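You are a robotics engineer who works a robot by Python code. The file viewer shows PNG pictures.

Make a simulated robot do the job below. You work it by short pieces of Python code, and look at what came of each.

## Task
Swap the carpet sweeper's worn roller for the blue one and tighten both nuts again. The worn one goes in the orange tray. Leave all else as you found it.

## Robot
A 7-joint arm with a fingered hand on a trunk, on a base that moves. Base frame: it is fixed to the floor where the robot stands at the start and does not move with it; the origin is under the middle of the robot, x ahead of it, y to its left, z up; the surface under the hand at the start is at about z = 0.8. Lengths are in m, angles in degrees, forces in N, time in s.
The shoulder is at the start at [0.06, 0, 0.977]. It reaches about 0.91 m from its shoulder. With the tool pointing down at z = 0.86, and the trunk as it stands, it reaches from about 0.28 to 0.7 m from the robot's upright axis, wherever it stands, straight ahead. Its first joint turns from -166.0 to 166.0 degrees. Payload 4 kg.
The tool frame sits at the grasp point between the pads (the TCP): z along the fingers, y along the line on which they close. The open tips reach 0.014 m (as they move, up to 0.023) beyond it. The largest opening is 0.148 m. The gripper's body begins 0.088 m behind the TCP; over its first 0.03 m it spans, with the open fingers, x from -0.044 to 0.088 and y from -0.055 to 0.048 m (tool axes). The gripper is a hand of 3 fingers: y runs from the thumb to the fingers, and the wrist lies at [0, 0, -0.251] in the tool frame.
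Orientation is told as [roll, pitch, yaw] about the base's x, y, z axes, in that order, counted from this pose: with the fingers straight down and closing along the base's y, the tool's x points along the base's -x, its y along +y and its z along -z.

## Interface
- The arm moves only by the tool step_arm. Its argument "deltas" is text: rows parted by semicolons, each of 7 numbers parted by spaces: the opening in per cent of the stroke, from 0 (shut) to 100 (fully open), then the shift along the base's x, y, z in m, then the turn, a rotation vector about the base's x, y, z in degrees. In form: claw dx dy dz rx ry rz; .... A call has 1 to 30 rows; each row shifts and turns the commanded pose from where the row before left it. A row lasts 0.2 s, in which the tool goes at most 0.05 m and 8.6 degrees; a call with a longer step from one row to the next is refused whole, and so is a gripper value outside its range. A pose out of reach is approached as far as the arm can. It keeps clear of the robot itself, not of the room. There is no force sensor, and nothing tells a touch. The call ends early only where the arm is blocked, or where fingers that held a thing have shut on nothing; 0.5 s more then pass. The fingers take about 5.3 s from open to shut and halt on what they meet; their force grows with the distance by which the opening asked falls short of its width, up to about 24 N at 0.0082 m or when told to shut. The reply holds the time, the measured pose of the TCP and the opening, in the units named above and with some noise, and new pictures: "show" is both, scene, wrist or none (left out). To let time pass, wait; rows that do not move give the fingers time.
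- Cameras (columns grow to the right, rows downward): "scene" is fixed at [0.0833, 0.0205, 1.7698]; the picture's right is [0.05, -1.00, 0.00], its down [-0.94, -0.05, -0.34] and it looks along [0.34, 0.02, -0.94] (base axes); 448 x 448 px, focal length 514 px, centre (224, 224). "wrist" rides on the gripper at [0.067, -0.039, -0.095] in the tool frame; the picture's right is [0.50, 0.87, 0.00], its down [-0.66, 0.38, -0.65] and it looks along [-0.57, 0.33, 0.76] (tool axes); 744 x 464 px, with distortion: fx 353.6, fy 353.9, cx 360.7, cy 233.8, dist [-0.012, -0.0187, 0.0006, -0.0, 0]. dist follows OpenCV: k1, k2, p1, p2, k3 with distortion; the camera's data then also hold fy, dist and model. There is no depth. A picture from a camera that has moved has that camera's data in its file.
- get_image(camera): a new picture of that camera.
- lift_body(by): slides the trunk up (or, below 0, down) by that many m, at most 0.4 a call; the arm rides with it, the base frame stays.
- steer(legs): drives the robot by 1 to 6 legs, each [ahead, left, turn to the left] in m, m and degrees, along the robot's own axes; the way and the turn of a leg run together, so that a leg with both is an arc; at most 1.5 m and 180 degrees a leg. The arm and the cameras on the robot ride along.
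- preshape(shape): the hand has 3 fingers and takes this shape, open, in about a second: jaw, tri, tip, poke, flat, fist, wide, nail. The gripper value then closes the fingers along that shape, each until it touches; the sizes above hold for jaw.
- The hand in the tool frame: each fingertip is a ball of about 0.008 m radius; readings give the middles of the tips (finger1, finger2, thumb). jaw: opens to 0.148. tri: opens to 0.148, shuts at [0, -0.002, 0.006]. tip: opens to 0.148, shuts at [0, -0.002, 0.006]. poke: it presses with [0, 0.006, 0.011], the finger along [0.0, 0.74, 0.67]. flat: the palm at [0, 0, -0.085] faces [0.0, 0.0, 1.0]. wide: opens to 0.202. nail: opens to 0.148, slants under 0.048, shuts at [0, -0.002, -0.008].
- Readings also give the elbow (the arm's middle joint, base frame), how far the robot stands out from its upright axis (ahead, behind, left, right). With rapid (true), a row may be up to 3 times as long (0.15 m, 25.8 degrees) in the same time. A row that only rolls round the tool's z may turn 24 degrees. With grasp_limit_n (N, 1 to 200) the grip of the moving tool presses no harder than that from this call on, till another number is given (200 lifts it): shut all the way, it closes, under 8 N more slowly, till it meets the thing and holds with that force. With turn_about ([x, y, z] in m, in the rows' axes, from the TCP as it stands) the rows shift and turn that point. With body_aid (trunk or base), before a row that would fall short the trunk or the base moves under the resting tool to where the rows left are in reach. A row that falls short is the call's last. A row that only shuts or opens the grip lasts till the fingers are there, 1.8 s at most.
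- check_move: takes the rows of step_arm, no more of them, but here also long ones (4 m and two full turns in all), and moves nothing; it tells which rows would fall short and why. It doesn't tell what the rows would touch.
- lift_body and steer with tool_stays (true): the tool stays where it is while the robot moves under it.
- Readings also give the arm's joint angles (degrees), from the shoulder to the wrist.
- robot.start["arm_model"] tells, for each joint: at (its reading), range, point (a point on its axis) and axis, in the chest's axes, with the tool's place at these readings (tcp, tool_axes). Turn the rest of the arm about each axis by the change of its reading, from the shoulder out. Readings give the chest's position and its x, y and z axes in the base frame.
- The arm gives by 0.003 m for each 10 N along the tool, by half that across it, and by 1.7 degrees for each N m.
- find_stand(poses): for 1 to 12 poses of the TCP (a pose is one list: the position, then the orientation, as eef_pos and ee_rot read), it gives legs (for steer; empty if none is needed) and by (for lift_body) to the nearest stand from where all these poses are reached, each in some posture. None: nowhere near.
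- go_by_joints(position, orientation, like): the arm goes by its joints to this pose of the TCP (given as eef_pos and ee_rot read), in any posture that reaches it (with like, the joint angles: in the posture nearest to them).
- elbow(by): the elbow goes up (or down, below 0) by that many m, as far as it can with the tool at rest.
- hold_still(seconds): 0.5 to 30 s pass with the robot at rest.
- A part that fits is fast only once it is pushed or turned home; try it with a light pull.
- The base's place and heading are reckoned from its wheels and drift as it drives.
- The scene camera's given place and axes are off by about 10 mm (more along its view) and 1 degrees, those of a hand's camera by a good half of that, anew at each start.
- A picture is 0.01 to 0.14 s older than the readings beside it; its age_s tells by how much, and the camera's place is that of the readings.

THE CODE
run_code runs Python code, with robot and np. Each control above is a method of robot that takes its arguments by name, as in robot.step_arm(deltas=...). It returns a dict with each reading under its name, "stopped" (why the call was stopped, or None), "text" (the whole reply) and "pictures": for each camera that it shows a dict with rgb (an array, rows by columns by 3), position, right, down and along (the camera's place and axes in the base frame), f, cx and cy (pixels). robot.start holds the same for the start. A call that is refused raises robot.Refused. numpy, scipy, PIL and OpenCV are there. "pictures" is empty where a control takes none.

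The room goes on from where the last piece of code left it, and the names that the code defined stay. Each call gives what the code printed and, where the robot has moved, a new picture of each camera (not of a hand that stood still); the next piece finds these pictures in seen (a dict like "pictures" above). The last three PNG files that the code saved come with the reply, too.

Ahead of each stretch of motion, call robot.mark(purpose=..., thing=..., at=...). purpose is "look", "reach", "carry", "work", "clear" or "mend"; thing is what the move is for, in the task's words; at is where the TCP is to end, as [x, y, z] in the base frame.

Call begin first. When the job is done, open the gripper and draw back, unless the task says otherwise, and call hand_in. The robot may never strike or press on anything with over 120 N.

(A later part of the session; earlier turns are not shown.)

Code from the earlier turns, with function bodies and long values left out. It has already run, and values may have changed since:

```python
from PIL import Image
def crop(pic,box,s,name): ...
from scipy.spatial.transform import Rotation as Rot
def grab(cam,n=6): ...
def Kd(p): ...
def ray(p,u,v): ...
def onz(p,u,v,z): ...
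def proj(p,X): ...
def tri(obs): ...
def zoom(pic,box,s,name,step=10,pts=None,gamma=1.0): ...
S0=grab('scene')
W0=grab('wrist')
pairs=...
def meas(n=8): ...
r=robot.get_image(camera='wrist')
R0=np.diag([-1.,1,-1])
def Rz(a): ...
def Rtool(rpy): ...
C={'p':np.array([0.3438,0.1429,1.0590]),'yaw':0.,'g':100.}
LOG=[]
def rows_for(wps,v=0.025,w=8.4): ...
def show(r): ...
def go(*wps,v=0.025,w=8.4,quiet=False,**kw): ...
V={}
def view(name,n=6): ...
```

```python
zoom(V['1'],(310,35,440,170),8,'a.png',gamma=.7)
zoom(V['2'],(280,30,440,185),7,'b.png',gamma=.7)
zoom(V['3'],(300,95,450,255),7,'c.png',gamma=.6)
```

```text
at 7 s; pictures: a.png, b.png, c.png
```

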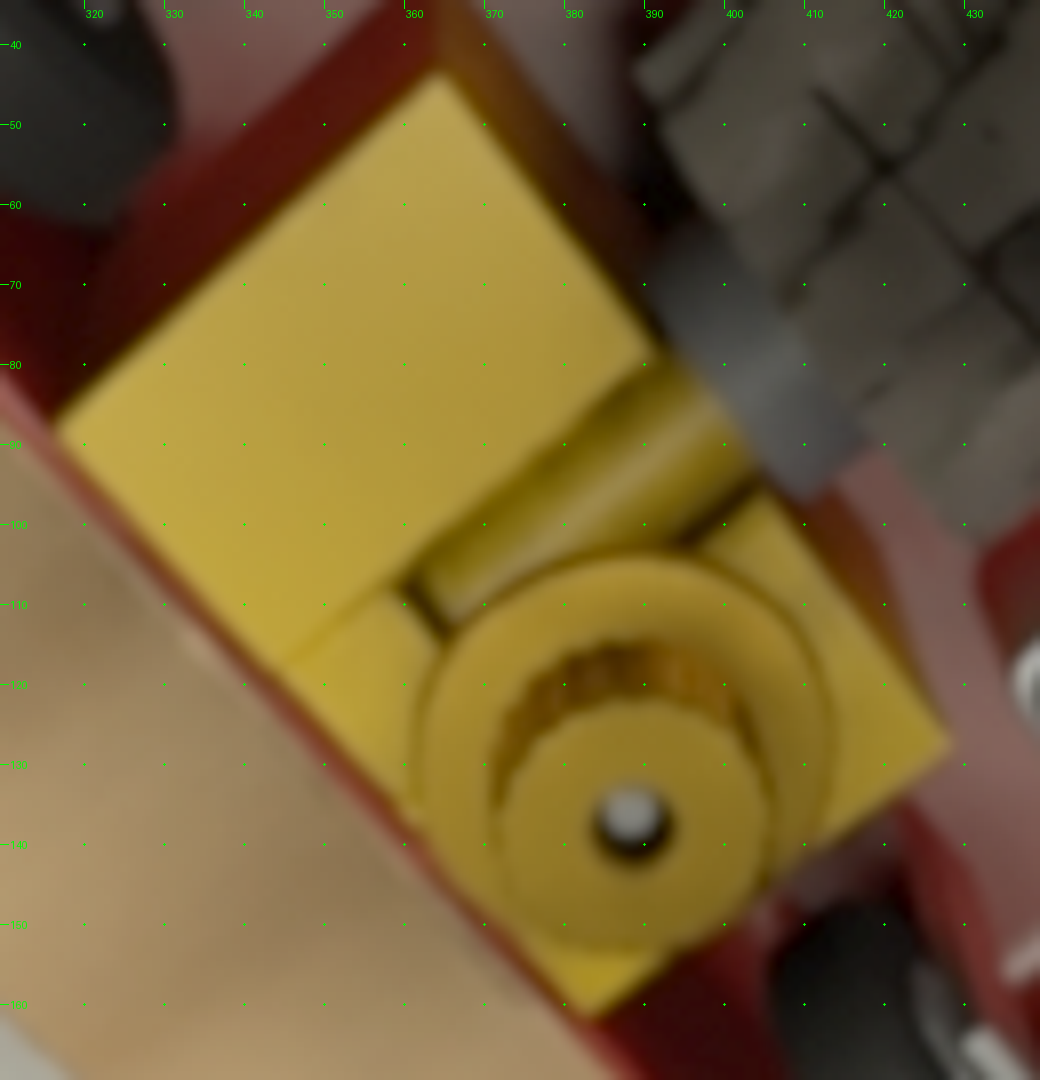

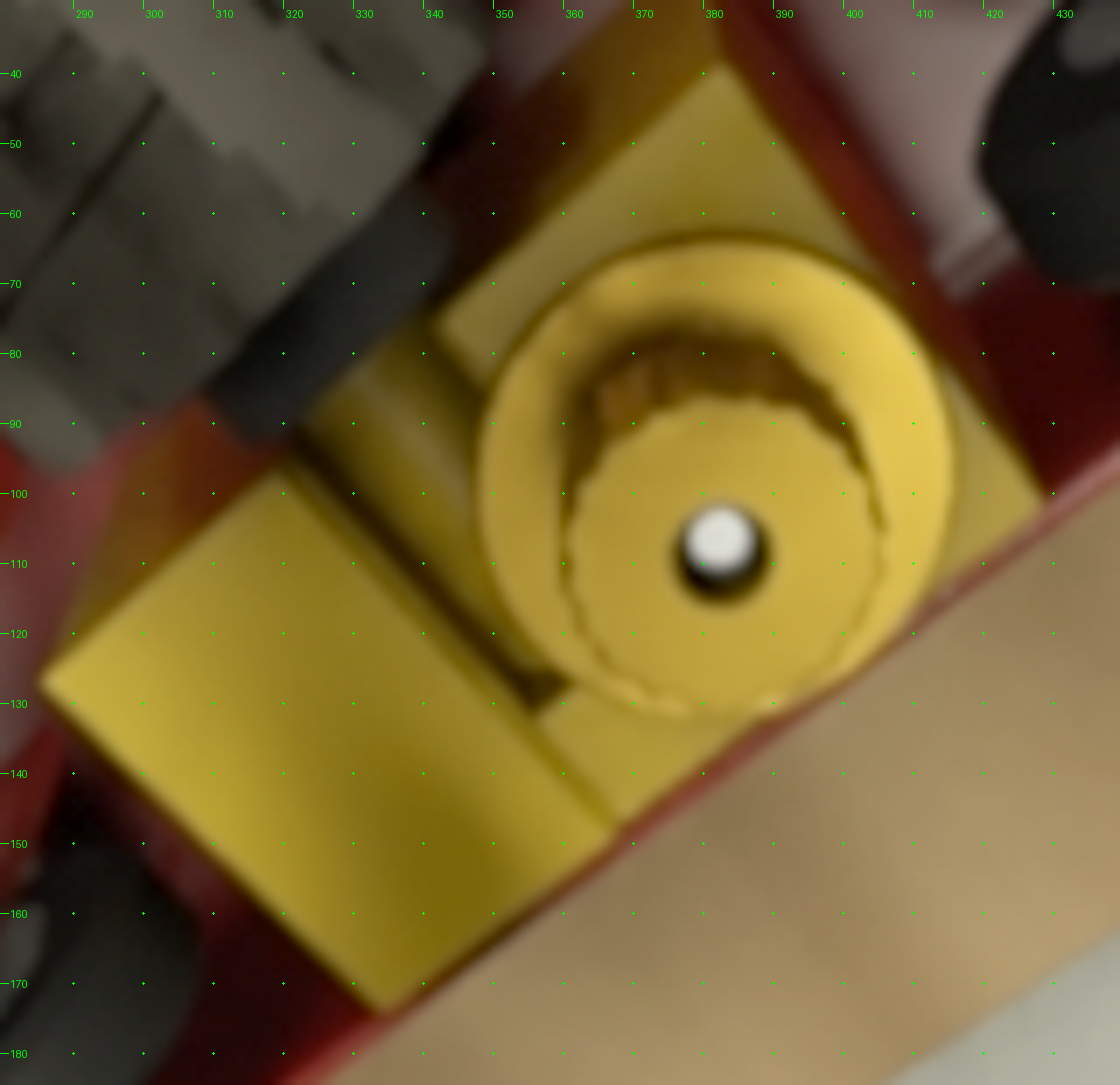

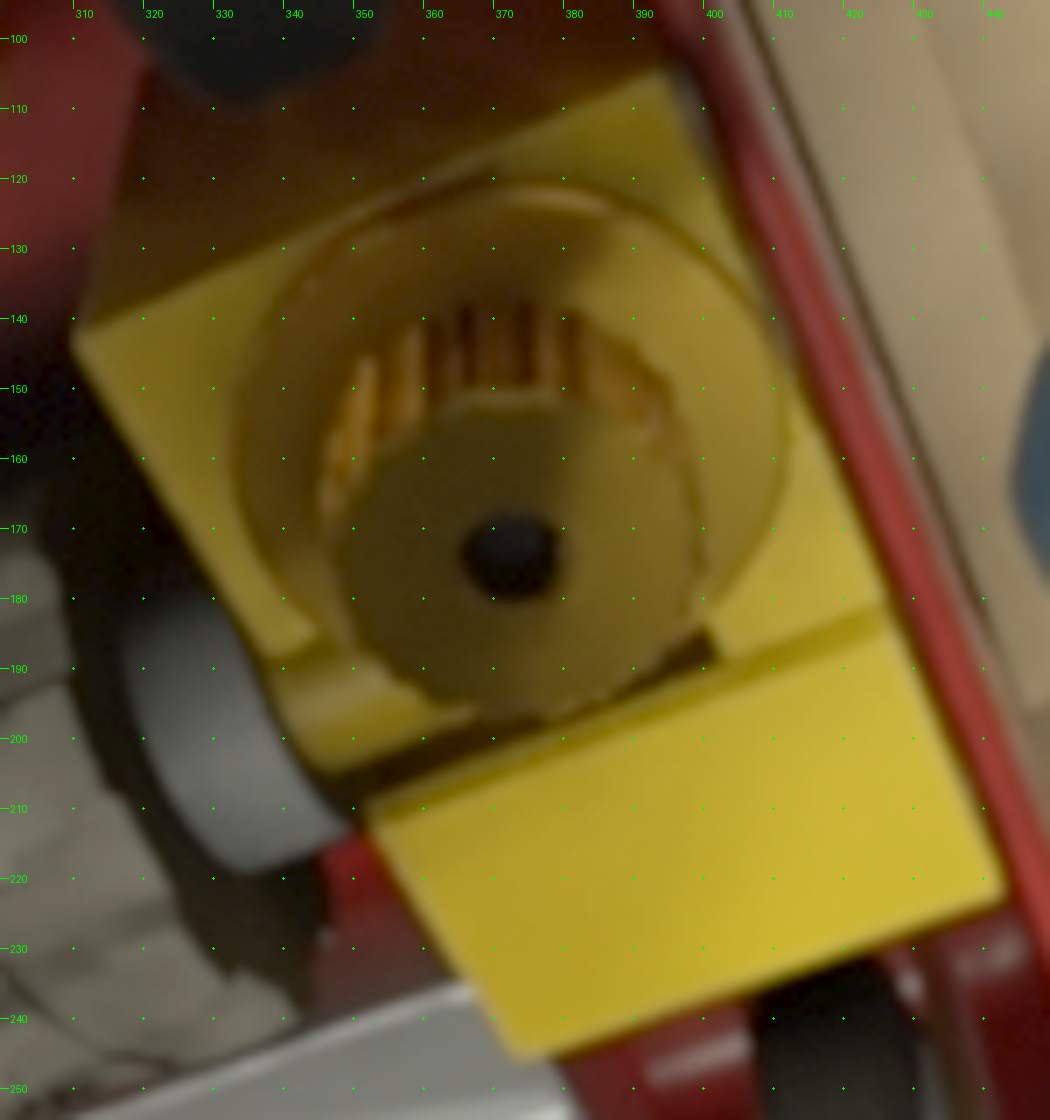

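```python
from scipy.optimize import least_squares
OBS={'NO':{'0':(314,68.5),'1':(315.5,88),'2':(334.6,175),'3':(443.8,222.7)},
'NI':{'0':(369.5,77.7),'1':(364.3,43),'2':(284.7,127),'3':(373.7,246.5)},
'FI':{'0':(354.5,160.5),'1':(429,127.3),'2':(382.8,37.7),'3':(309.3,143)},
'FO':{'0':(306.7,154.2),'1':(383,162.5),'2':(429,101.3),'3':(394.3,104)},
'holeY':{'0':(330,145),'1':(388.5,137.6),'2':(382.5,108.8),'3':(372.5,173.8)},
'studY':{'0':(330,143.6),'1':(388.3,136.2),'2':(382.5,106.7)},
'sNI':{'0':(363,112.5),'1':(391.3,78.5),'2':(319.5,97.5),'3':(352.5,212)},
'sFI':{'0':(359.5,129.5),'1':(405,95.8),'2':(341.5,75.7),'3':(337.5,189)},
'boardNR':{'1':(193.5,50.3),'2':(330.5,235.5)},
'boardFR':{'0':(251.5,293),'1':(466.5,307.5)},
'binfloorFL':{'0':(494,201.5),'1':(657,8)},
}
def corr(p,m):
    A=np.stack([p['right'],p['down'],p['along']],1); U,_,Vt=np.linalg.svd(A);A=U@Vt
    q=dict(p);q['position']=p['position']+A@m[:3]
    B=A@Rot.from_rotvec(m[3:6]).as_matrix(); q['right'],q['down'],q['along']=B.T
    return q
def ba(verbose=True):
    global M,PT
    names=list(OBS); vs=sorted({k for n in names for k in OBS[n]})
    X0=[tri([(V[k],*uv) for k,uv in OBS[n].items()])[0] for n in names]
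    def f(x):
        res=[x[:3]/.005,x[3:6]/np.radians(.6)]
        e=x[6+3*len(names):].reshape(-1,6)
        res+= [e[:,:3].ravel()/.0003,e[:,3:].ravel()/np.radians(.06)]
        cs={k:corr(corr(V[k],x[:6]),e[j]) for j,k in enumerate(vs)}
        for i,n in enumerate(names):
            for k,uv in OBS[n].items(): res.append((proj(cs[k],x[6+3*i:9+3*i])[0]-uv)/.5)
        return np.concatenate(res)
    s=least_squares(f,np.concatenate([np.zeros(6),np.ravel(X0),np.zeros(6*len(vs))]),x_scale=.001)
    M=s.x[:6];PT={n:s.x[6+3*i:9+3*i] for i,n in enumerate(names)}
    sd=np.sqrt(np.diag(np.linalg.inv(s.jac.T@s.jac)))
    print('M',M[:3],np.degrees(M[3:]),'sd',sd[:3],np.degrees(sd[3:6]),'cost',s.cost,len(s.fun)-len(s.x))
    if verbose:
        for i,n in enumerate(names): print(n,PT[n],sd[6+3*i:9+3*i],[tuple((proj(corr(V[k],M),PT[n])[0]-uv).round(1).tolist()) for k,uv in OBS[n].items()])
ba()
def cv(k): return corr(V[k],M)
for k in V:
    p=V[k];Rt=Rtool([0,0,p['cmd']['yaw']]); print(k,Rt.T@(p['position']-p['cmd']['p']),Rt.T@p['right'],Rt.T@p['along'])
```

```text
M [-0.0015  0.0029  0.0026] [0.2625 0.2589 0.1793] sd [0.001  0.0034 0.0039] [0.2506 0.346  0.401 ] cost 17.902400824130584 41
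NO [0.3663 0.1159 0.8669] [0.0004 0.0005 0.0053] [(0.9, -0.4), (-0.7, 0.9), (-0.0, -0.1), (-0.2, -0.2)]
NI [0.3515 0.156  0.8663] [0.0005 0.0004 0.0053] [(0.2, -0.1), (-0.7, 0.2), (0.4, -0.2), (-0.5, 0.1)]
FI [0.4201 0.1813 0.8662] [0.0005 0.0005 0.0053] [(0.2, -0.6), (-0.3, 0.8), (-0.1, -0.2), (-0.2, -0.1)]
FO [0.435  0.1413 0.867 ] [0.0004 0.0005 0.0054] [(1.1, -0.8), (-0.5, 0.3), (0.7, 0.5), (-0.6, -0.1)]
holeY [0.41   0.1527 0.8819] [0.0004 0.0003 0.0053] [(0.7, -0.4), (-0.4, 0.6), (0.2, -0.5), (0.2, 0.1)]
studY [0.4101 0.1526 0.8794] [0.0004 0.0004 0.0053] [(0.7, -0.4), (-0.5, 0.6), (0.2, -0.2)]
sNI [0.3779 0.1653 0.8666] [0.0005 0.0003 0.0053] [(-0.1, -0.3), (-0.9, 0.7), (-0.1, -1.1), (0.2, 0.4)]
sFI [0.3929 0.1712 0.8651] [0.0005 0.0003 0.0053] [(0.6, 0.1), (0.0, 1.0), (-1.0, -0.3), (0.7, -0.5)]
boardNR [0.3214 0.027  0.8124] [0.0011 0.0016 0.0058] [(-0.6, 0.8), (-0.3, -0.4)]
boardFR [0.727  0.1731 0.8021] [0.0074 0.0032 0.0081] [(0.4, -0.2), (-0.3, 0.3)]
binfloorFL [0.4056 0.3552 0.8267] [0.0035 0.0071 0.0117] [(0.4, -0.2), (-0.7, 0.5)]
0 [ 0.0669 -0.0383 -0.0957] [ 0.5004  0.8659 -0.0001] [-0.5664  0.3274  0.7563]
1 [ 0.0681 -0.0381 -0.0948] [0.497  0.8678 0.0045] [-0.5682  0.3216  0.7575]
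2 [ 0.0676 -0.0408 -0.0955] [0.4985 0.8669 0.0014] [-0.5693  0.3261  0.7547]
3 [ 0.0659 -0.0393 -0.0943] [ 0.4953  0.8687 -0.0008] [-0.5684  0.3248  0.756 ]
at 7 s; pictures: none, as the robot has not moved
```

```python
al=np.array([-0.5666,0.3271,0.7563]);al/=np.linalg.norm(al);rt=np.array([.5,.866025,0])
NOM=dict(W0);NOM.update(position=np.array([0.0671,-0.0388,-0.0951]),right=rt,along=al,down=np.cross(al,rt))
def ball(p,c,r=0.008,n=60):
    d=np.array(c)-p['position'];L=np.linalg.norm(d);d/=L
    a=np.cross(d,[0.3,0.1,1]);a/=np.linalg.norm(a);b=np.cross(d,a)
    t=np.linspace(0,2*np.pi,n,endpoint=False)[:,None]
    return proj(p,np.array(c)+r/np.sqrt(1-(r/L)**2)*(np.cos(t)*a+np.sin(t)*b))
def circ(p,c,r,n=60):
    t=np.linspace(0,2*np.pi,n,endpoint=False)
    return proj(p,np.array(c)+r*np.stack([np.cos(t),np.sin(t),0*t],1))
def tips(w,z=0.006):
    r=w/2+0.008; return np.array([[r*.866,r/2,z],[-r*.866,r/2,z],[0,-r,z]])
TC=corr(NOM,M);print(TC['position'])
zoom(V['3'],(190,100,560,340),4,'a.png',step=20,gamma=.6,pts=np.vstack([ball(TC,c) for c in tips(0.0594)]))
zoom(V['0'],(20,30,720,400),2.2,'b.png',step=20,gamma=.6,pts=np.vstack([ball(TC,c) for c in tips(0.1478)]))
h=PT['holeY']
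zoom(V['3'],(300,95,450,255),7,'c.png',gamma=.6,pts=np.vstack([circ(cv('3'),h,.012),circ(cv('3'),h-[0,0,.014],.012),circ(cv('3'),h-[0,0,.014],.0185)]))
```

```text
[ 0.063  -0.0382 -0.095 ]
at 7 s; pictures: a.png, b.png, c.png
```

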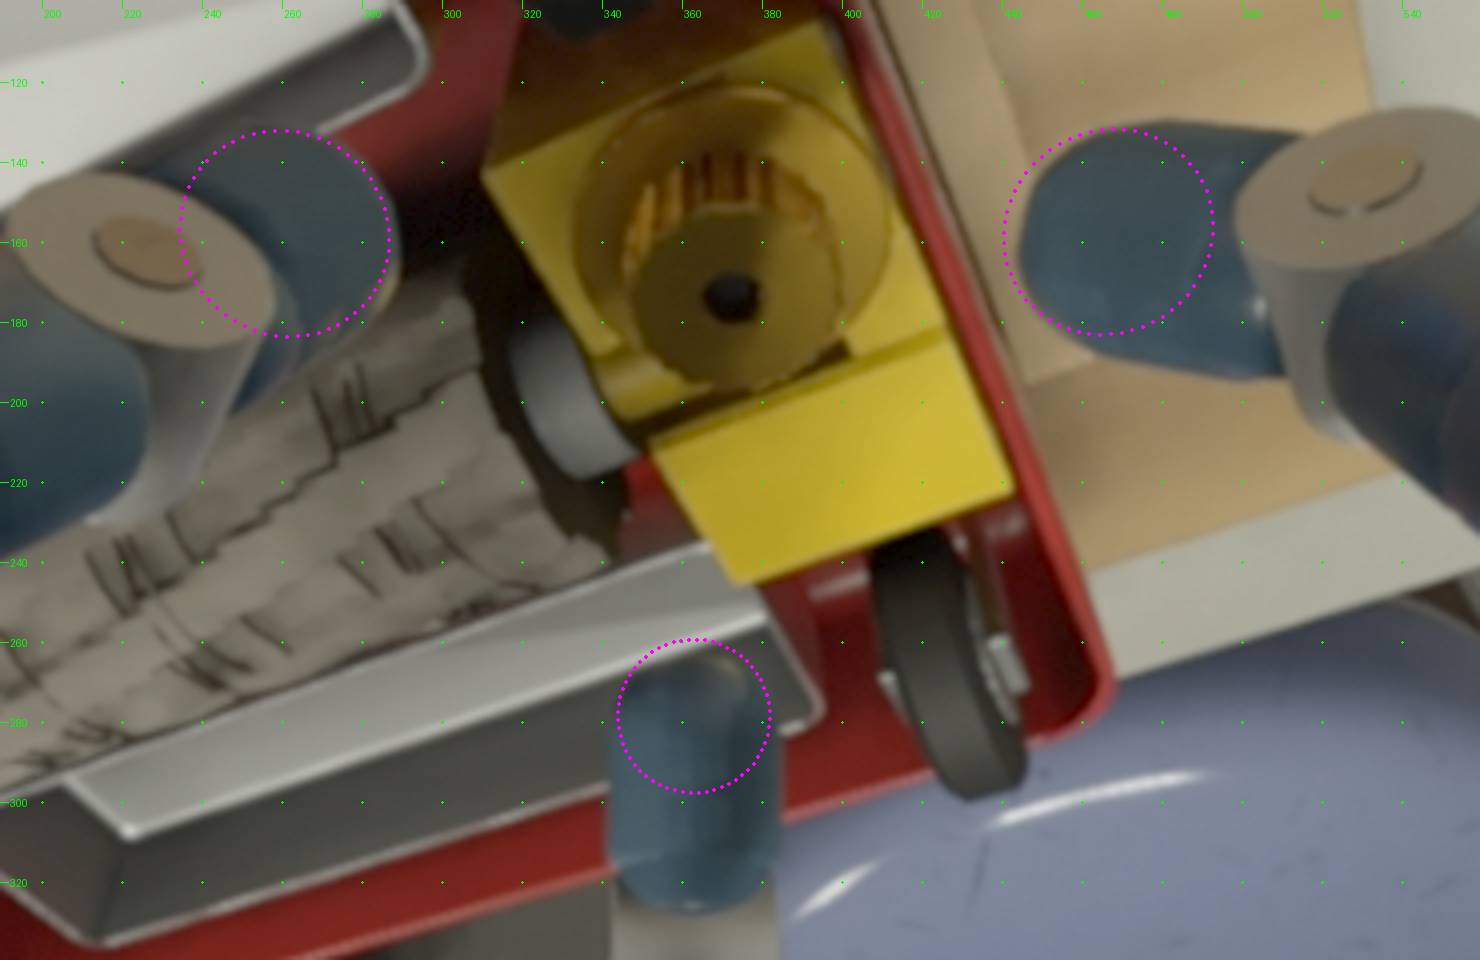

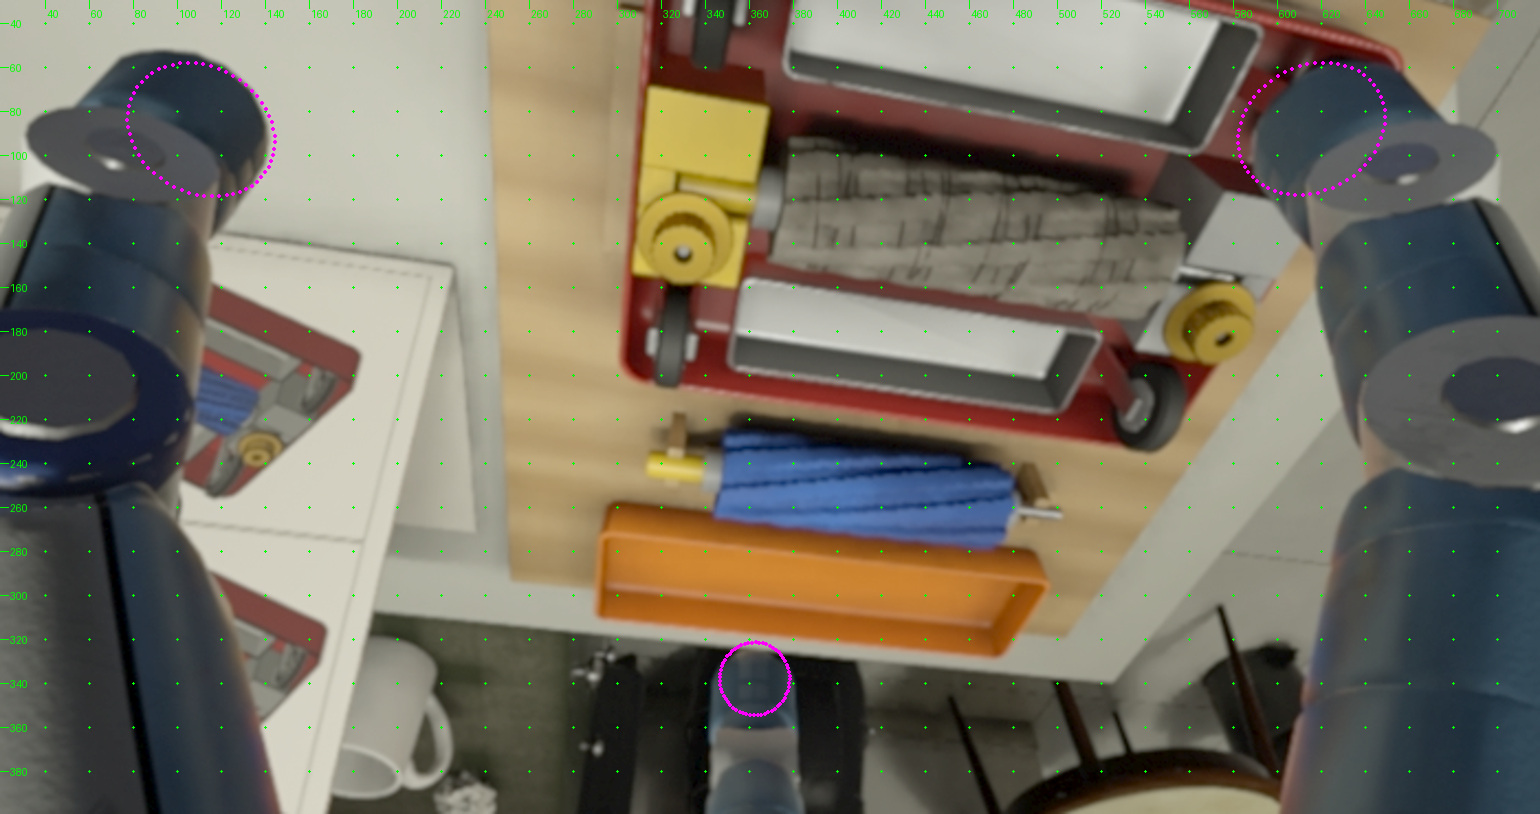

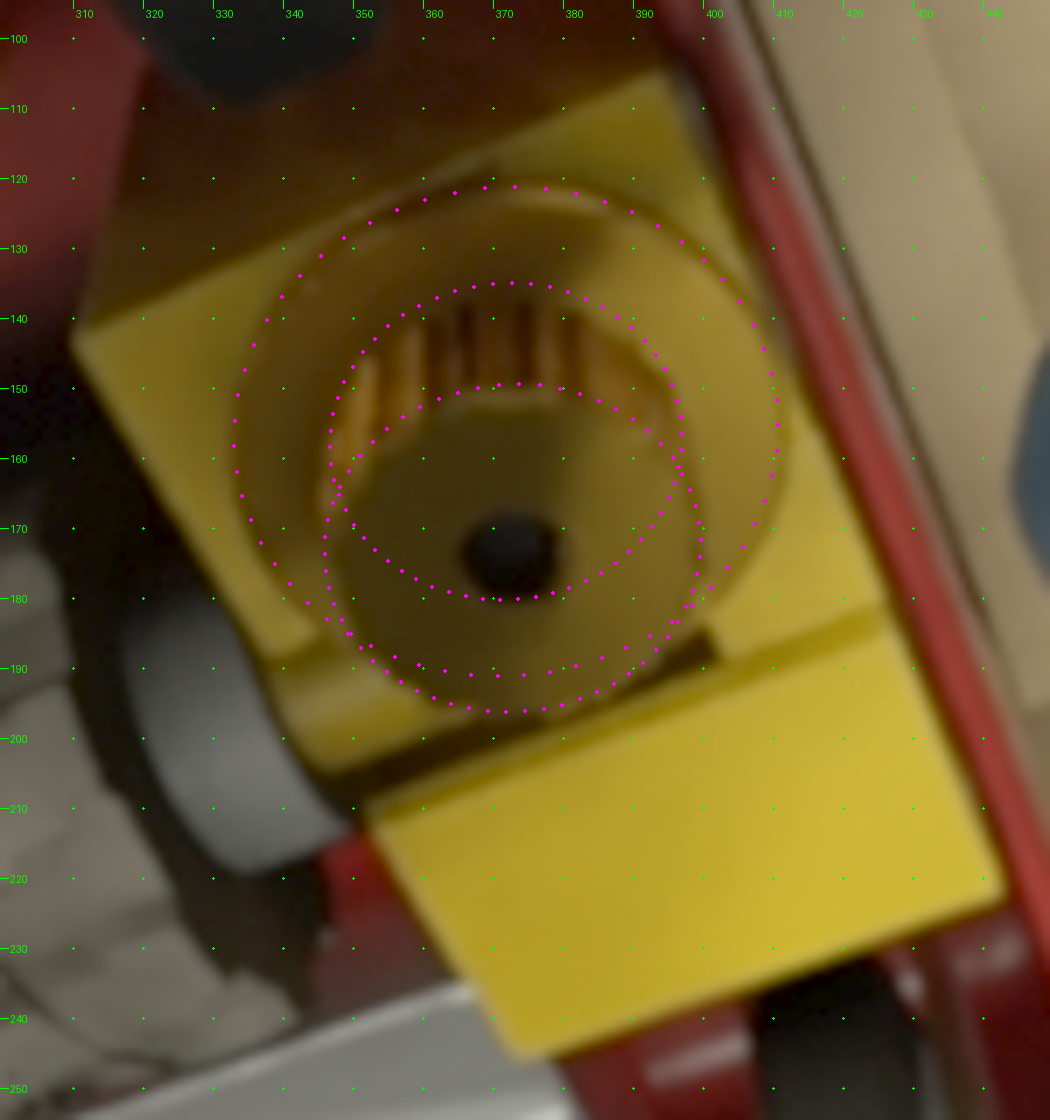

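```python
print('wheel axle',tri([(cv('2'),452,19),(cv('3'),340,46),(cv('1'),435,172)]))
NY=np.array([0.4100,0.1527])
robot.mark(purpose='reach',thing='nut on the yellow block',at=[*NY,0.8835])
go(dict(p=[*NY,0.900],yaw=-232,g=24,n=5),dict(p=[*NY,0.8835],n=3)); view('4')
zoom(V['4'],(260,130,480,320),5,'a.png',gamma=.6,pts=np.vstack([circ(cv('4'),h,.012),circ(cv('4'),h,.003,12),circ(cv('4'),h-[0,0,.014],.0185)]))
```

```text
wheel axle (array([0.4583, 0.1718, 0.859 ]), [array([6.2, 6.6]), array([-23.5,   1.8]), array([-8.3, -1.6])])
t 8.5 stop None pos [0.4095, 0.1525, 0.8839] rot [0.2, -0.1, 128.3] w 0.0357 
   tips [[0.0222, 0.0124, 0.0058], [-0.0224, 0.0132, 0.0058], [-0.0001, -0.0247, 0.0059]] j [-21.1, 11.3, 2.8, 115.6, -0.6, 53.2, 166.0] | cmd [0.41   0.1527 0.8835] -232.0 24
at 9 s; pictures: scene, wrist, a.png
```

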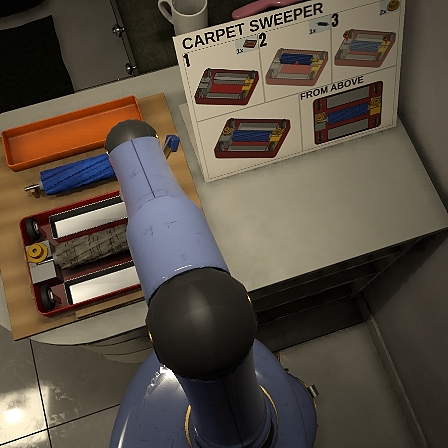

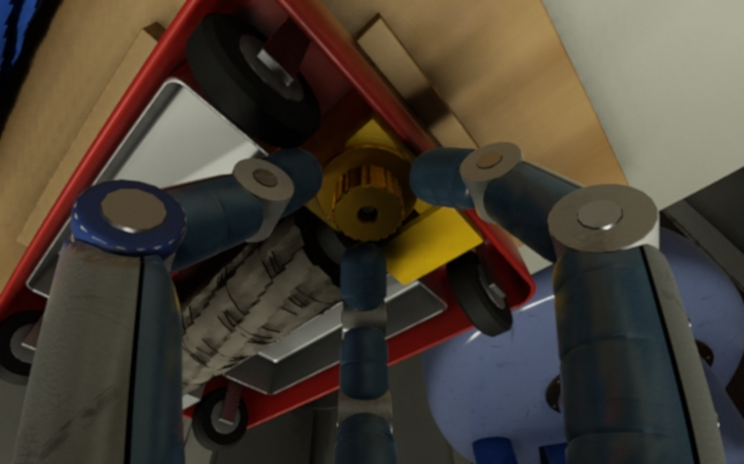

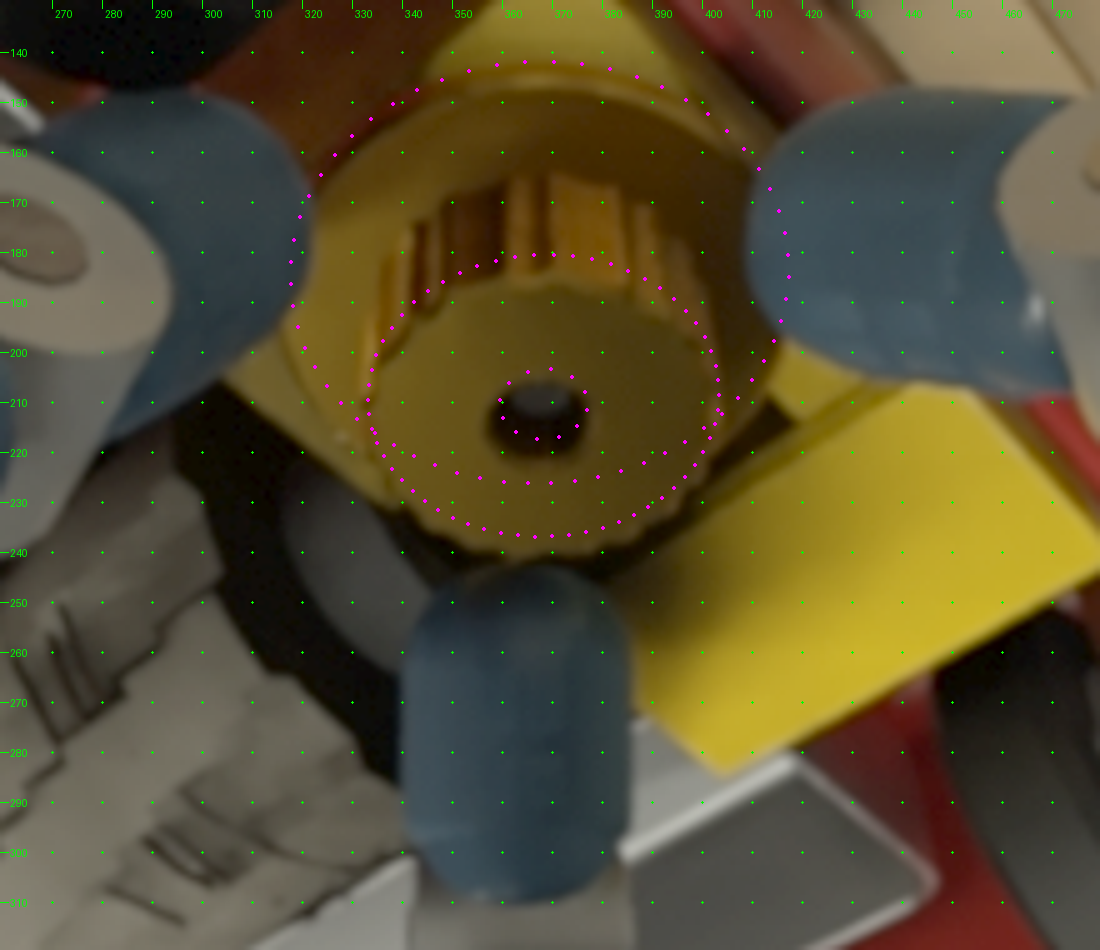

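```python
zoom(V['4'],(280,100,500,300),5,'a.png',gamma=.6,pts=[proj(cv('4'),PT[n])[0] for n in ['NO','NI','FO','FI','sNI']])
OBS['holeY']['4']=(367.2,213.2);OBS['NI']['4']=(404.8,284.8)
ba()
```

```text
M [-0.0012  0.0029  0.0024] [0.1198 0.177  0.2471] sd [0.0009 0.0034 0.0039] [0.2219 0.331  0.3984] cost 19.71991231869385 45
NO [0.3665 0.1161 0.8684] [0.0004 0.0004 0.0052] [(0.8, -0.4), (-0.5, 0.9), (-0.1, -0.1), (-0.2, 0.3)]
NI [0.3518 0.156  0.8677] [0.0005 0.0004 0.0051] [(-0.1, -0.2), (-0.7, 0.2), (0.4, -0.2), (-0.4, 0.4), (-0.2, -0.2)]
FI [0.4201 0.1811 0.8678] [0.0005 0.0005 0.0052] [(0.1, -0.7), (-0.2, 0.8), (-0.1, -0.2), (-0.4, 0.4)]
FO [0.4349 0.1414 0.8686] [0.0004 0.0005 0.0052] [(1.0, -0.9), (-0.4, 0.2), (0.8, 0.5), (-0.7, 0.5)]
holeY [0.4101 0.1528 0.8836] [0.0003 0.0003 0.0052] [(0.7, -0.3), (-0.1, 0.7), (0.2, -0.6), (-0.1, 1.0), (0.4, -0.9)]
studY [0.4102 0.1526 0.8808] [0.0004 0.0004 0.0052] [(0.7, -0.4), (-0.4, 0.6), (0.2, -0.2)]
sNI [0.3782 0.1653 0.8681] [0.0004 0.0003 0.0052] [(-0.2, -0.3), (-0.7, 0.7), (-0.1, -1.2), (0.0, 0.9)]
sFI [0.3931 0.1711 0.8666] [0.0004 0.0003 0.0052] [(0.4, 0.1), (0.1, 1.0), (-1.0, -0.3), (0.6, -0.1)]
boardNR [0.3218 0.028  0.8148] [0.001  0.0014 0.0055] [(-0.5, 0.9), (-0.3, -0.4)]
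boardFR [0.7255 0.1724 0.805 ] [0.0073 0.0031 0.0078] [(0.3, -0.3), (-0.2, 0.4)]
binfloorFL [0.4045 0.3513 0.8327] [0.0033 0.0062 0.0105] [(0.3, -0.3), (-0.5, 0.6)]
at 9 s; pictures: a.png
```

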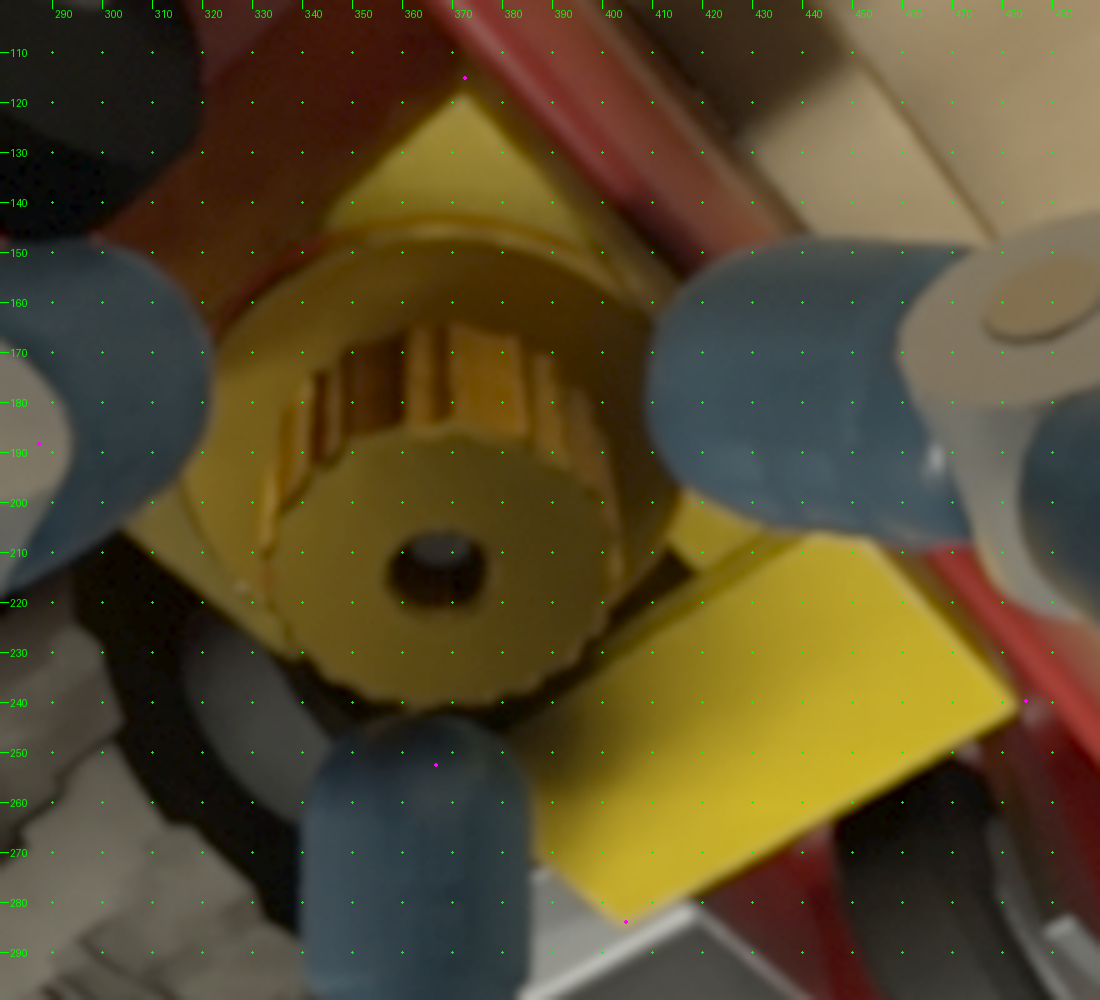

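```python
OBS['NO']['4']=(483.8,241);OBS['FO']['4']=(372,117)
ba(False);print(PT['holeY'],PT['FO'],corr(NOM,M)['position'])
robot.mark(purpose='work',thing='unscrew the nut on the yellow block',at=[*NY,0.886])
go(dict(g=0)); view('5')
go(dict(p=[*NY,0.8842],yaw=-112)); view('6')
def tcp(p):
    A=np.stack([p['right'],p['down'],p['along']],1);B=np.stack([NOM['right'],NOM['down'],NOM['along']],1)
    U,_,Vt=np.linalg.svd(A@B.T);R=U@Vt
    return p['position']-R@NOM['position'],Rot.from_matrix(R@R0).as_euler('xyz',degrees=True)
for k in V: print(k,tcp(V[k])[0]-V[k]['cmd']['p'],tcp(V[k])[1])
zoom(V['5'],(280,100,500,300),5,'a.png',gamma=.6)
zoom(V['6'],(280,100,500,300),5,'b.png',gamma=.6)
```

```text
M [-0.0015  0.0027  0.0022] [0.1275 0.2485 0.1951] sd [0.0009 0.0034 0.0038] [0.209  0.3228 0.395 ] cost 20.33420852605123 49
[0.41   0.1528 0.883 ] [0.435  0.1414 0.8678] [ 0.0634 -0.0383 -0.0952]
t 10.0 stop None pos [0.4098, 0.1527, 0.8838] rot [0.2, -0.1, 128.3] w 0.0187 
   tips [[0.0141, 0.0092, 0.0055], [-0.0145, 0.0084, 0.0055], [0.0, -0.0158, 0.0061]] j [-21.1, 11.3, 2.8, 115.6, -0.6, 53.1, 166.0] | cmd [0.41   0.1527 0.8835] -232.0 0
t 13.4 stop None pos [0.4089, 0.1492, 0.8837] rot [0.2, -0.2, -111.9] w 0.0197 
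   tips [[0.0179, 0.0099, 0.0058], [-0.0101, 0.0091, 0.0037], [-0.0004, -0.0154, 0.0047]] j [-8.9, 11.3, 16.0, 116.1, -4.2, 53.0, 49.0] | cmd [0.41   0.1527 0.8842] -112.0 0
0 [0.0002 0.0005 0.0006] [0.0057 0.0051 0.0221]
1 [-0.0005  0.0007 -0.0004] [ -0.2715  -0.0379 -50.197 ]
2 [-0.0012  0.0017  0.0006] [   0.0004   -0.1583 -140.104 ]
3 [-0.0007  0.0015 -0.0008] [  0.0541  -0.0012 144.6881]
4 [-0.0003  0.0018  0.0005] [  0.0613  -0.0675 128.2708]
5 [0.     0.002  0.0003] [  0.0145  -0.053  128.261 ]
6 [-0.0006 -0.0028  0.0003] [   0.2105   -0.0314 -111.9446]
at 13 s; pictures: scene, wrist, a.png, b.png
```

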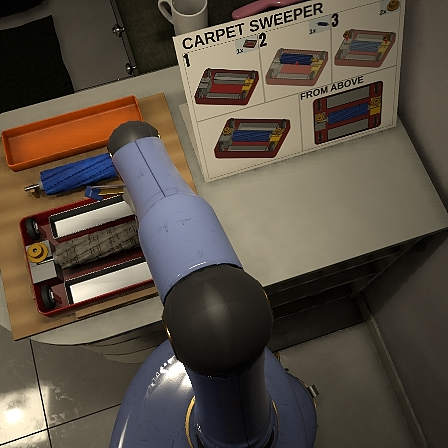

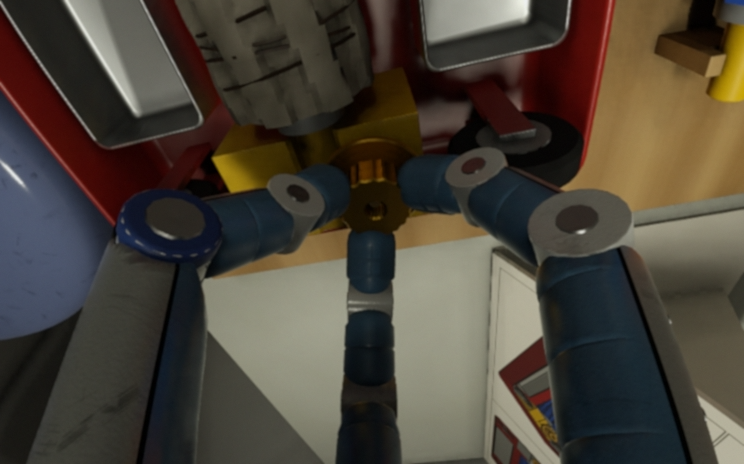

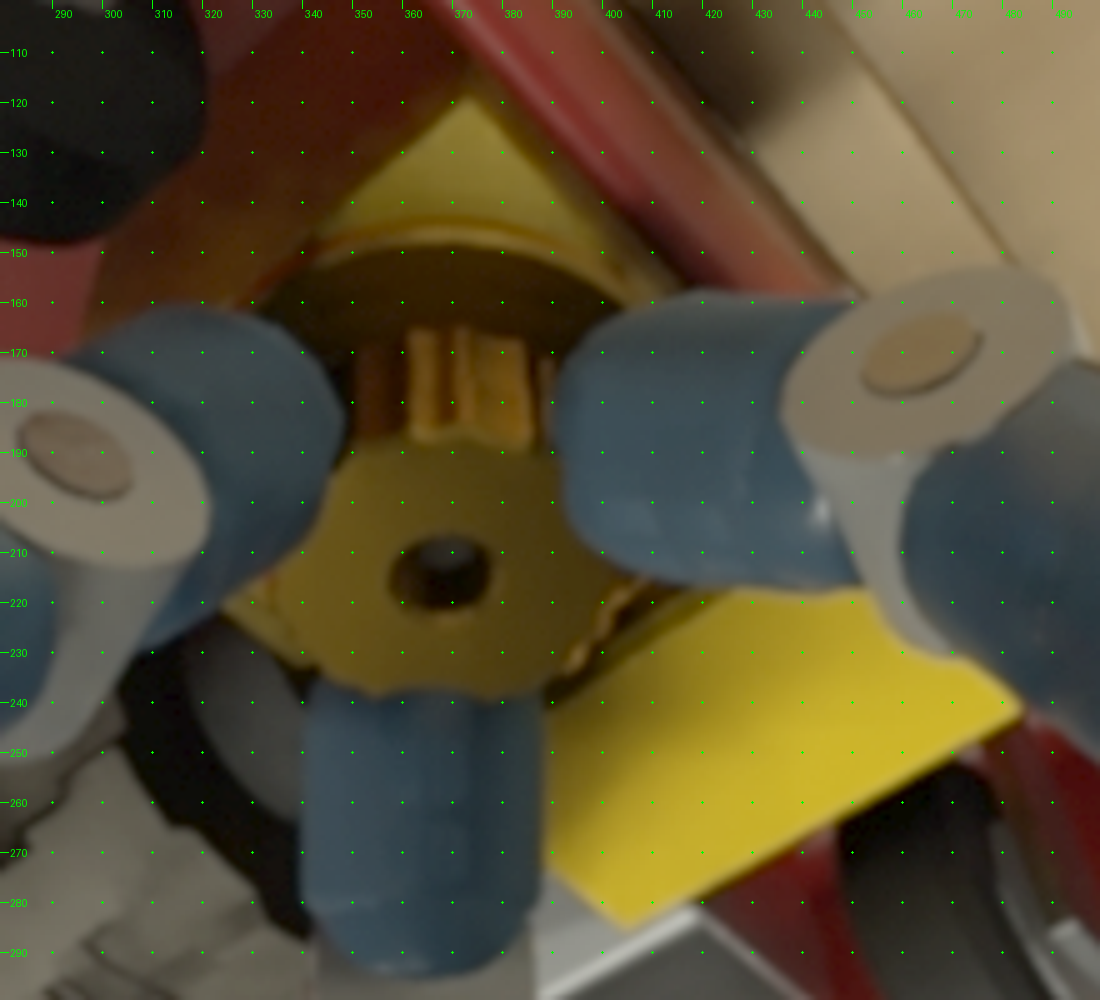

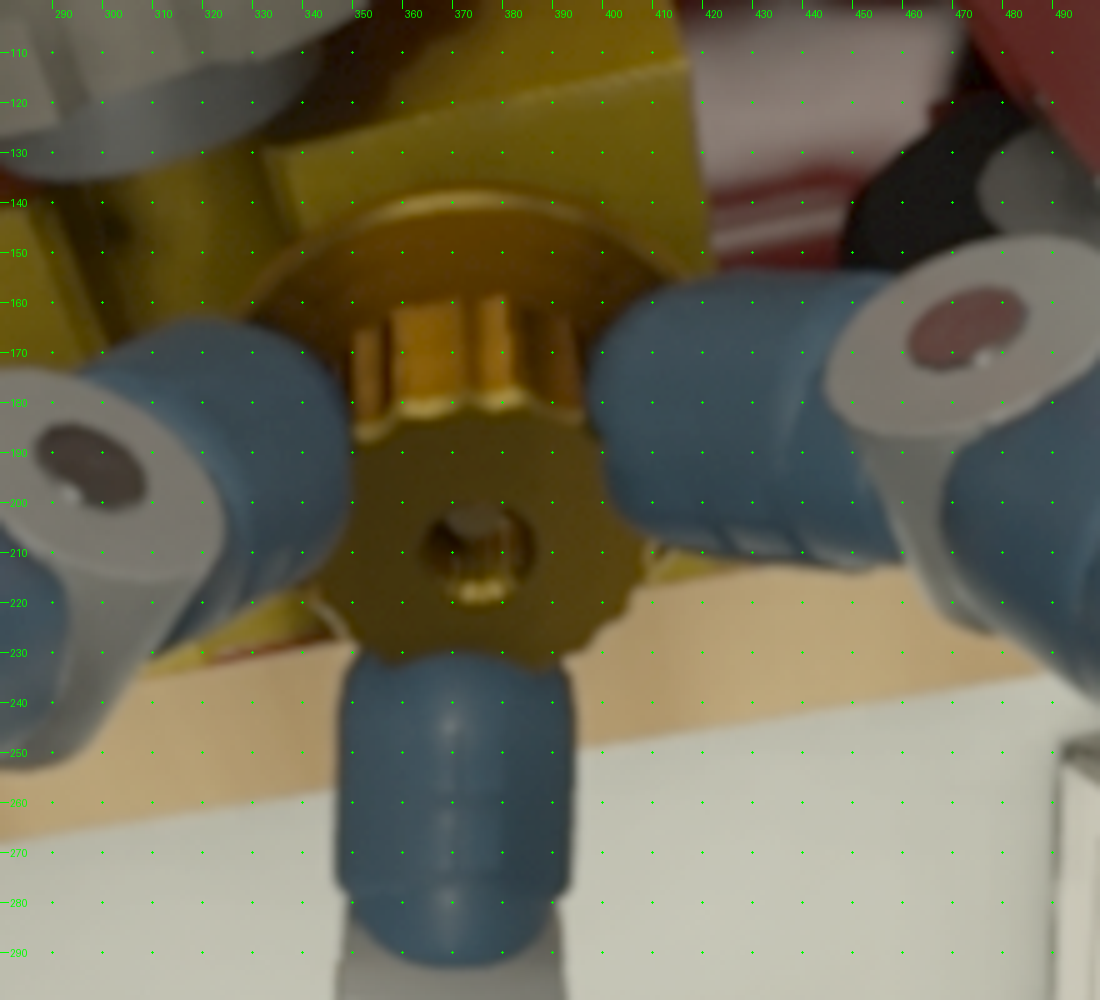

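```python
print(LOG[-1][1]['text'])
for k,uv,n in [('5',(367.8,214.3),'holeY'),('5',(405,285.5),'NI'),('6',(375.2,210),'holeY'),('6',(418,111.2),'FI'),('6',(333.5,129.5),'sFI')]:
    print(k,n,onz(cv(k),*uv,PT[n][2])-PT[n])
TC=corr(NOM,M)
print(proj(TC,[[0,0,0],[0,0,.002]]))
S1=grab('scene')
a=np.hstack([S0['rgb'][160:330,0:110],S1['rgb'][160:330,0:110],np.clip(128+2*(S1['rgb'][160:330,0:110].astype(int)-S0['rgb'][160:330,0:110]),0,255).astype(np.uint8)])
Image.fromarray(a).resize((330*5,170*5),Image.BICUBIC).save('a.png')
for c,r in LOG: print(r['robot x, y, heading'],r['chest position'],r['elbow'])
ps=[robot.get_image(camera='wrist')['pictures']['wrist'] for i in range(6)]
for p in ps: print(tcp(p))
```

```text
time_s: 13.4
eef_pos: [0.4089, 0.1492, 0.8837]
ee_rot: [0.2, -0.2, -111.9]
gripper_width: 0.0197
shape: jaw
fingertips: [[0.0179, 0.0099, 0.0058], [-0.0101, 0.0091, 0.0037], [-0.0004, -0.0154, 0.0047]]
joint angles: [-8.9, 11.3, 16.0, 116.1, -4.2, 53.0, 49.0]
elbow: [0.1577, 0.0235, 1.3044]
joints allow a turn about the tool's z of: [130.0, -280.0]
trunk travel left (down, up): [-0.412, 0.178]
robot x, y, heading: [-0.0006, 0.0013, 0.1]
stands out: [0.464, 0.285, 0.34, 0.261]
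chest position: [0.0002, -0.0005, 0.9764]
chest axes: [[1.0, -0.0001, 0.0001], [0.0001, 1.0, 0.0006], [-0.0001, -0.0006, 1.0]]
5 holeY [-0.0004  0.0004  0.    ]
5 NI [-0.0002  0.0002  0.    ]
6 holeY [ 0.0031 -0.0009  0.    ]
6 FI [0.0028 0.0003 0.    ]
6 sFI [ 0.0033 -0.0002  0.    ]
[[363.5281 216.1758]
 [363.461  212.6081]]
[-0.0007, 0.0013, 0.1] [-0.0005, -0.0005, 0.9762] [0.0785, 0.0147, 1.3146]
[-0.0007, 0.0013, 0.1] [-0.0003, -0.0005, 0.9762] [0.1148, 0.0212, 1.3112]
[-0.0007, 0.0013, 0.1] [-0.0004, -0.0005, 0.9762] [0.1464, 0.0347, 1.303]
[-0.0007, 0.0013, 0.1] [-0.0003, -0.0005, 0.9762] [0.1541, 0.0379, 1.2995]
[-0.0007, 0.0013, 0.1] [-0.0002, -0.0004, 0.9762] [0.1541, 0.0379, 1.2995]
[-0.0006, 0.0013, 0.1] [0.0002, -0.0005, 0.9764] [0.1577, 0.0235, 1.3044]
(array([0.4094, 0.1499, 0.8845]), array([   0.2105,   -0.0314, -111.9446]))
(array([0.4094, 0.1499, 0.8845]), array([   0.2105,   -0.0314, -111.9446]))
(array([0.4094, 0.1499, 0.8845]), array([   0.2105,   -0.0314, -111.9446]))
(array([0.4094, 0.1499, 0.8845]), array([   0.2105,   -0.0314, -111.9446]))
(array([0.4094, 0.1499, 0.8845]), array([   0.2105,   -0.0314, -111.9446]))
(array([0.4094, 0.1499, 0.8845]), array([   0.2105,   -0.0314, -111.9446]))
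at 13 s; pictures: a.png
```

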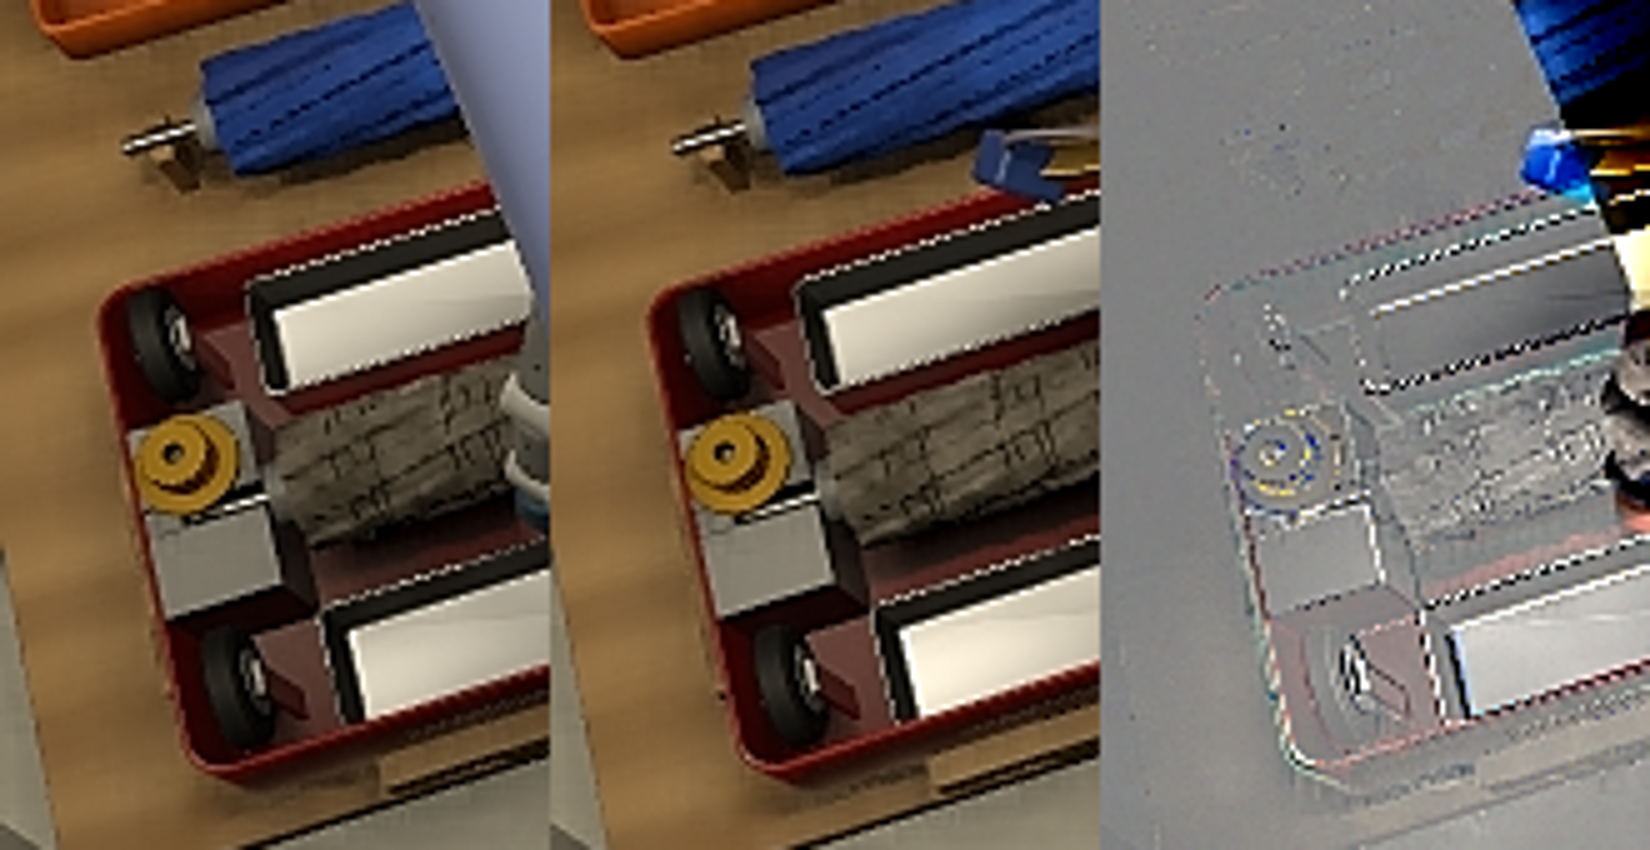

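```python
BIAS=np.array([-0.0005,0.0012,0])
def inhand(u,v,z=0.0005):
    r=ray(TC,u,v); return TC['position']+r*(z-TC['position'][2])/r[2]
print(inhand(367.8,214.3),inhand(375.2,210,0))
def screw(ax,off,yaw1,z1,w=8.4,**kw):
    # turn about the vertical axis ax (camera frame); the nut sits at off in the tool frame
    y0=C['yaw'];z0=C['p'][2];n=int(np.ceil(abs(yaw1-y0)/w));wps=[]
    def at(y): return (np.array([*ax,0])-BIAS-Rtool([0,0,y])@np.array([*off,0]))[:2]
    e0=C['p'][:2]-at(y0)
    for i in range(1,n+1):
        y=y0+(yaw1-y0)*i/n
        wps.append(dict(p=[*(at(y)+e0*max(0,1-i/2)),z0+(z1-z0)*i/n],yaw=y,n=1))
    return go(*wps,**kw)
def dev(k): 
    t=tcp(V[k]);print(k,'tcp',t[0],'dev',(t[0]-V[k]['cmd']['p']-BIAS)*1000,t[1])
screw([0.4125,0.1522],[0.004,0.002],-7,0.8860); view('7');dev('7')
zoom(V['7'],(260,70,500,300),5,'a.png',gamma=.6,pts=[proj(cv('7'),PT[n])[0] for n in ['NO','NI','FO','FI','sNI','sFI']])
```

```text
[0.0011 0.0011 0.0005] [0.0042 0.0021 0.    ]
t 16.4 stop None pos [0.4147, 0.1503, 0.885] rot [0.2, -0.1, -6.6] w 0.0191 
   tips [[0.0169, 0.0133, 0.0054], [-0.0109, 0.0093, 0.0044], [-0.0005, -0.0142, 0.0034]] j [3.0, 13.2, 28.9, 115.0, -7.6, 53.5, -53.5] | cmd [0.4167 0.1485 0.886 ] -7.0 0
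7 tcp [0.4152 0.15   0.8851] dev [-1.0375  0.2985 -0.8559] [ 0.2105  0.0847 -6.7352]
at 16 s; pictures: scene, wrist, a.png
```

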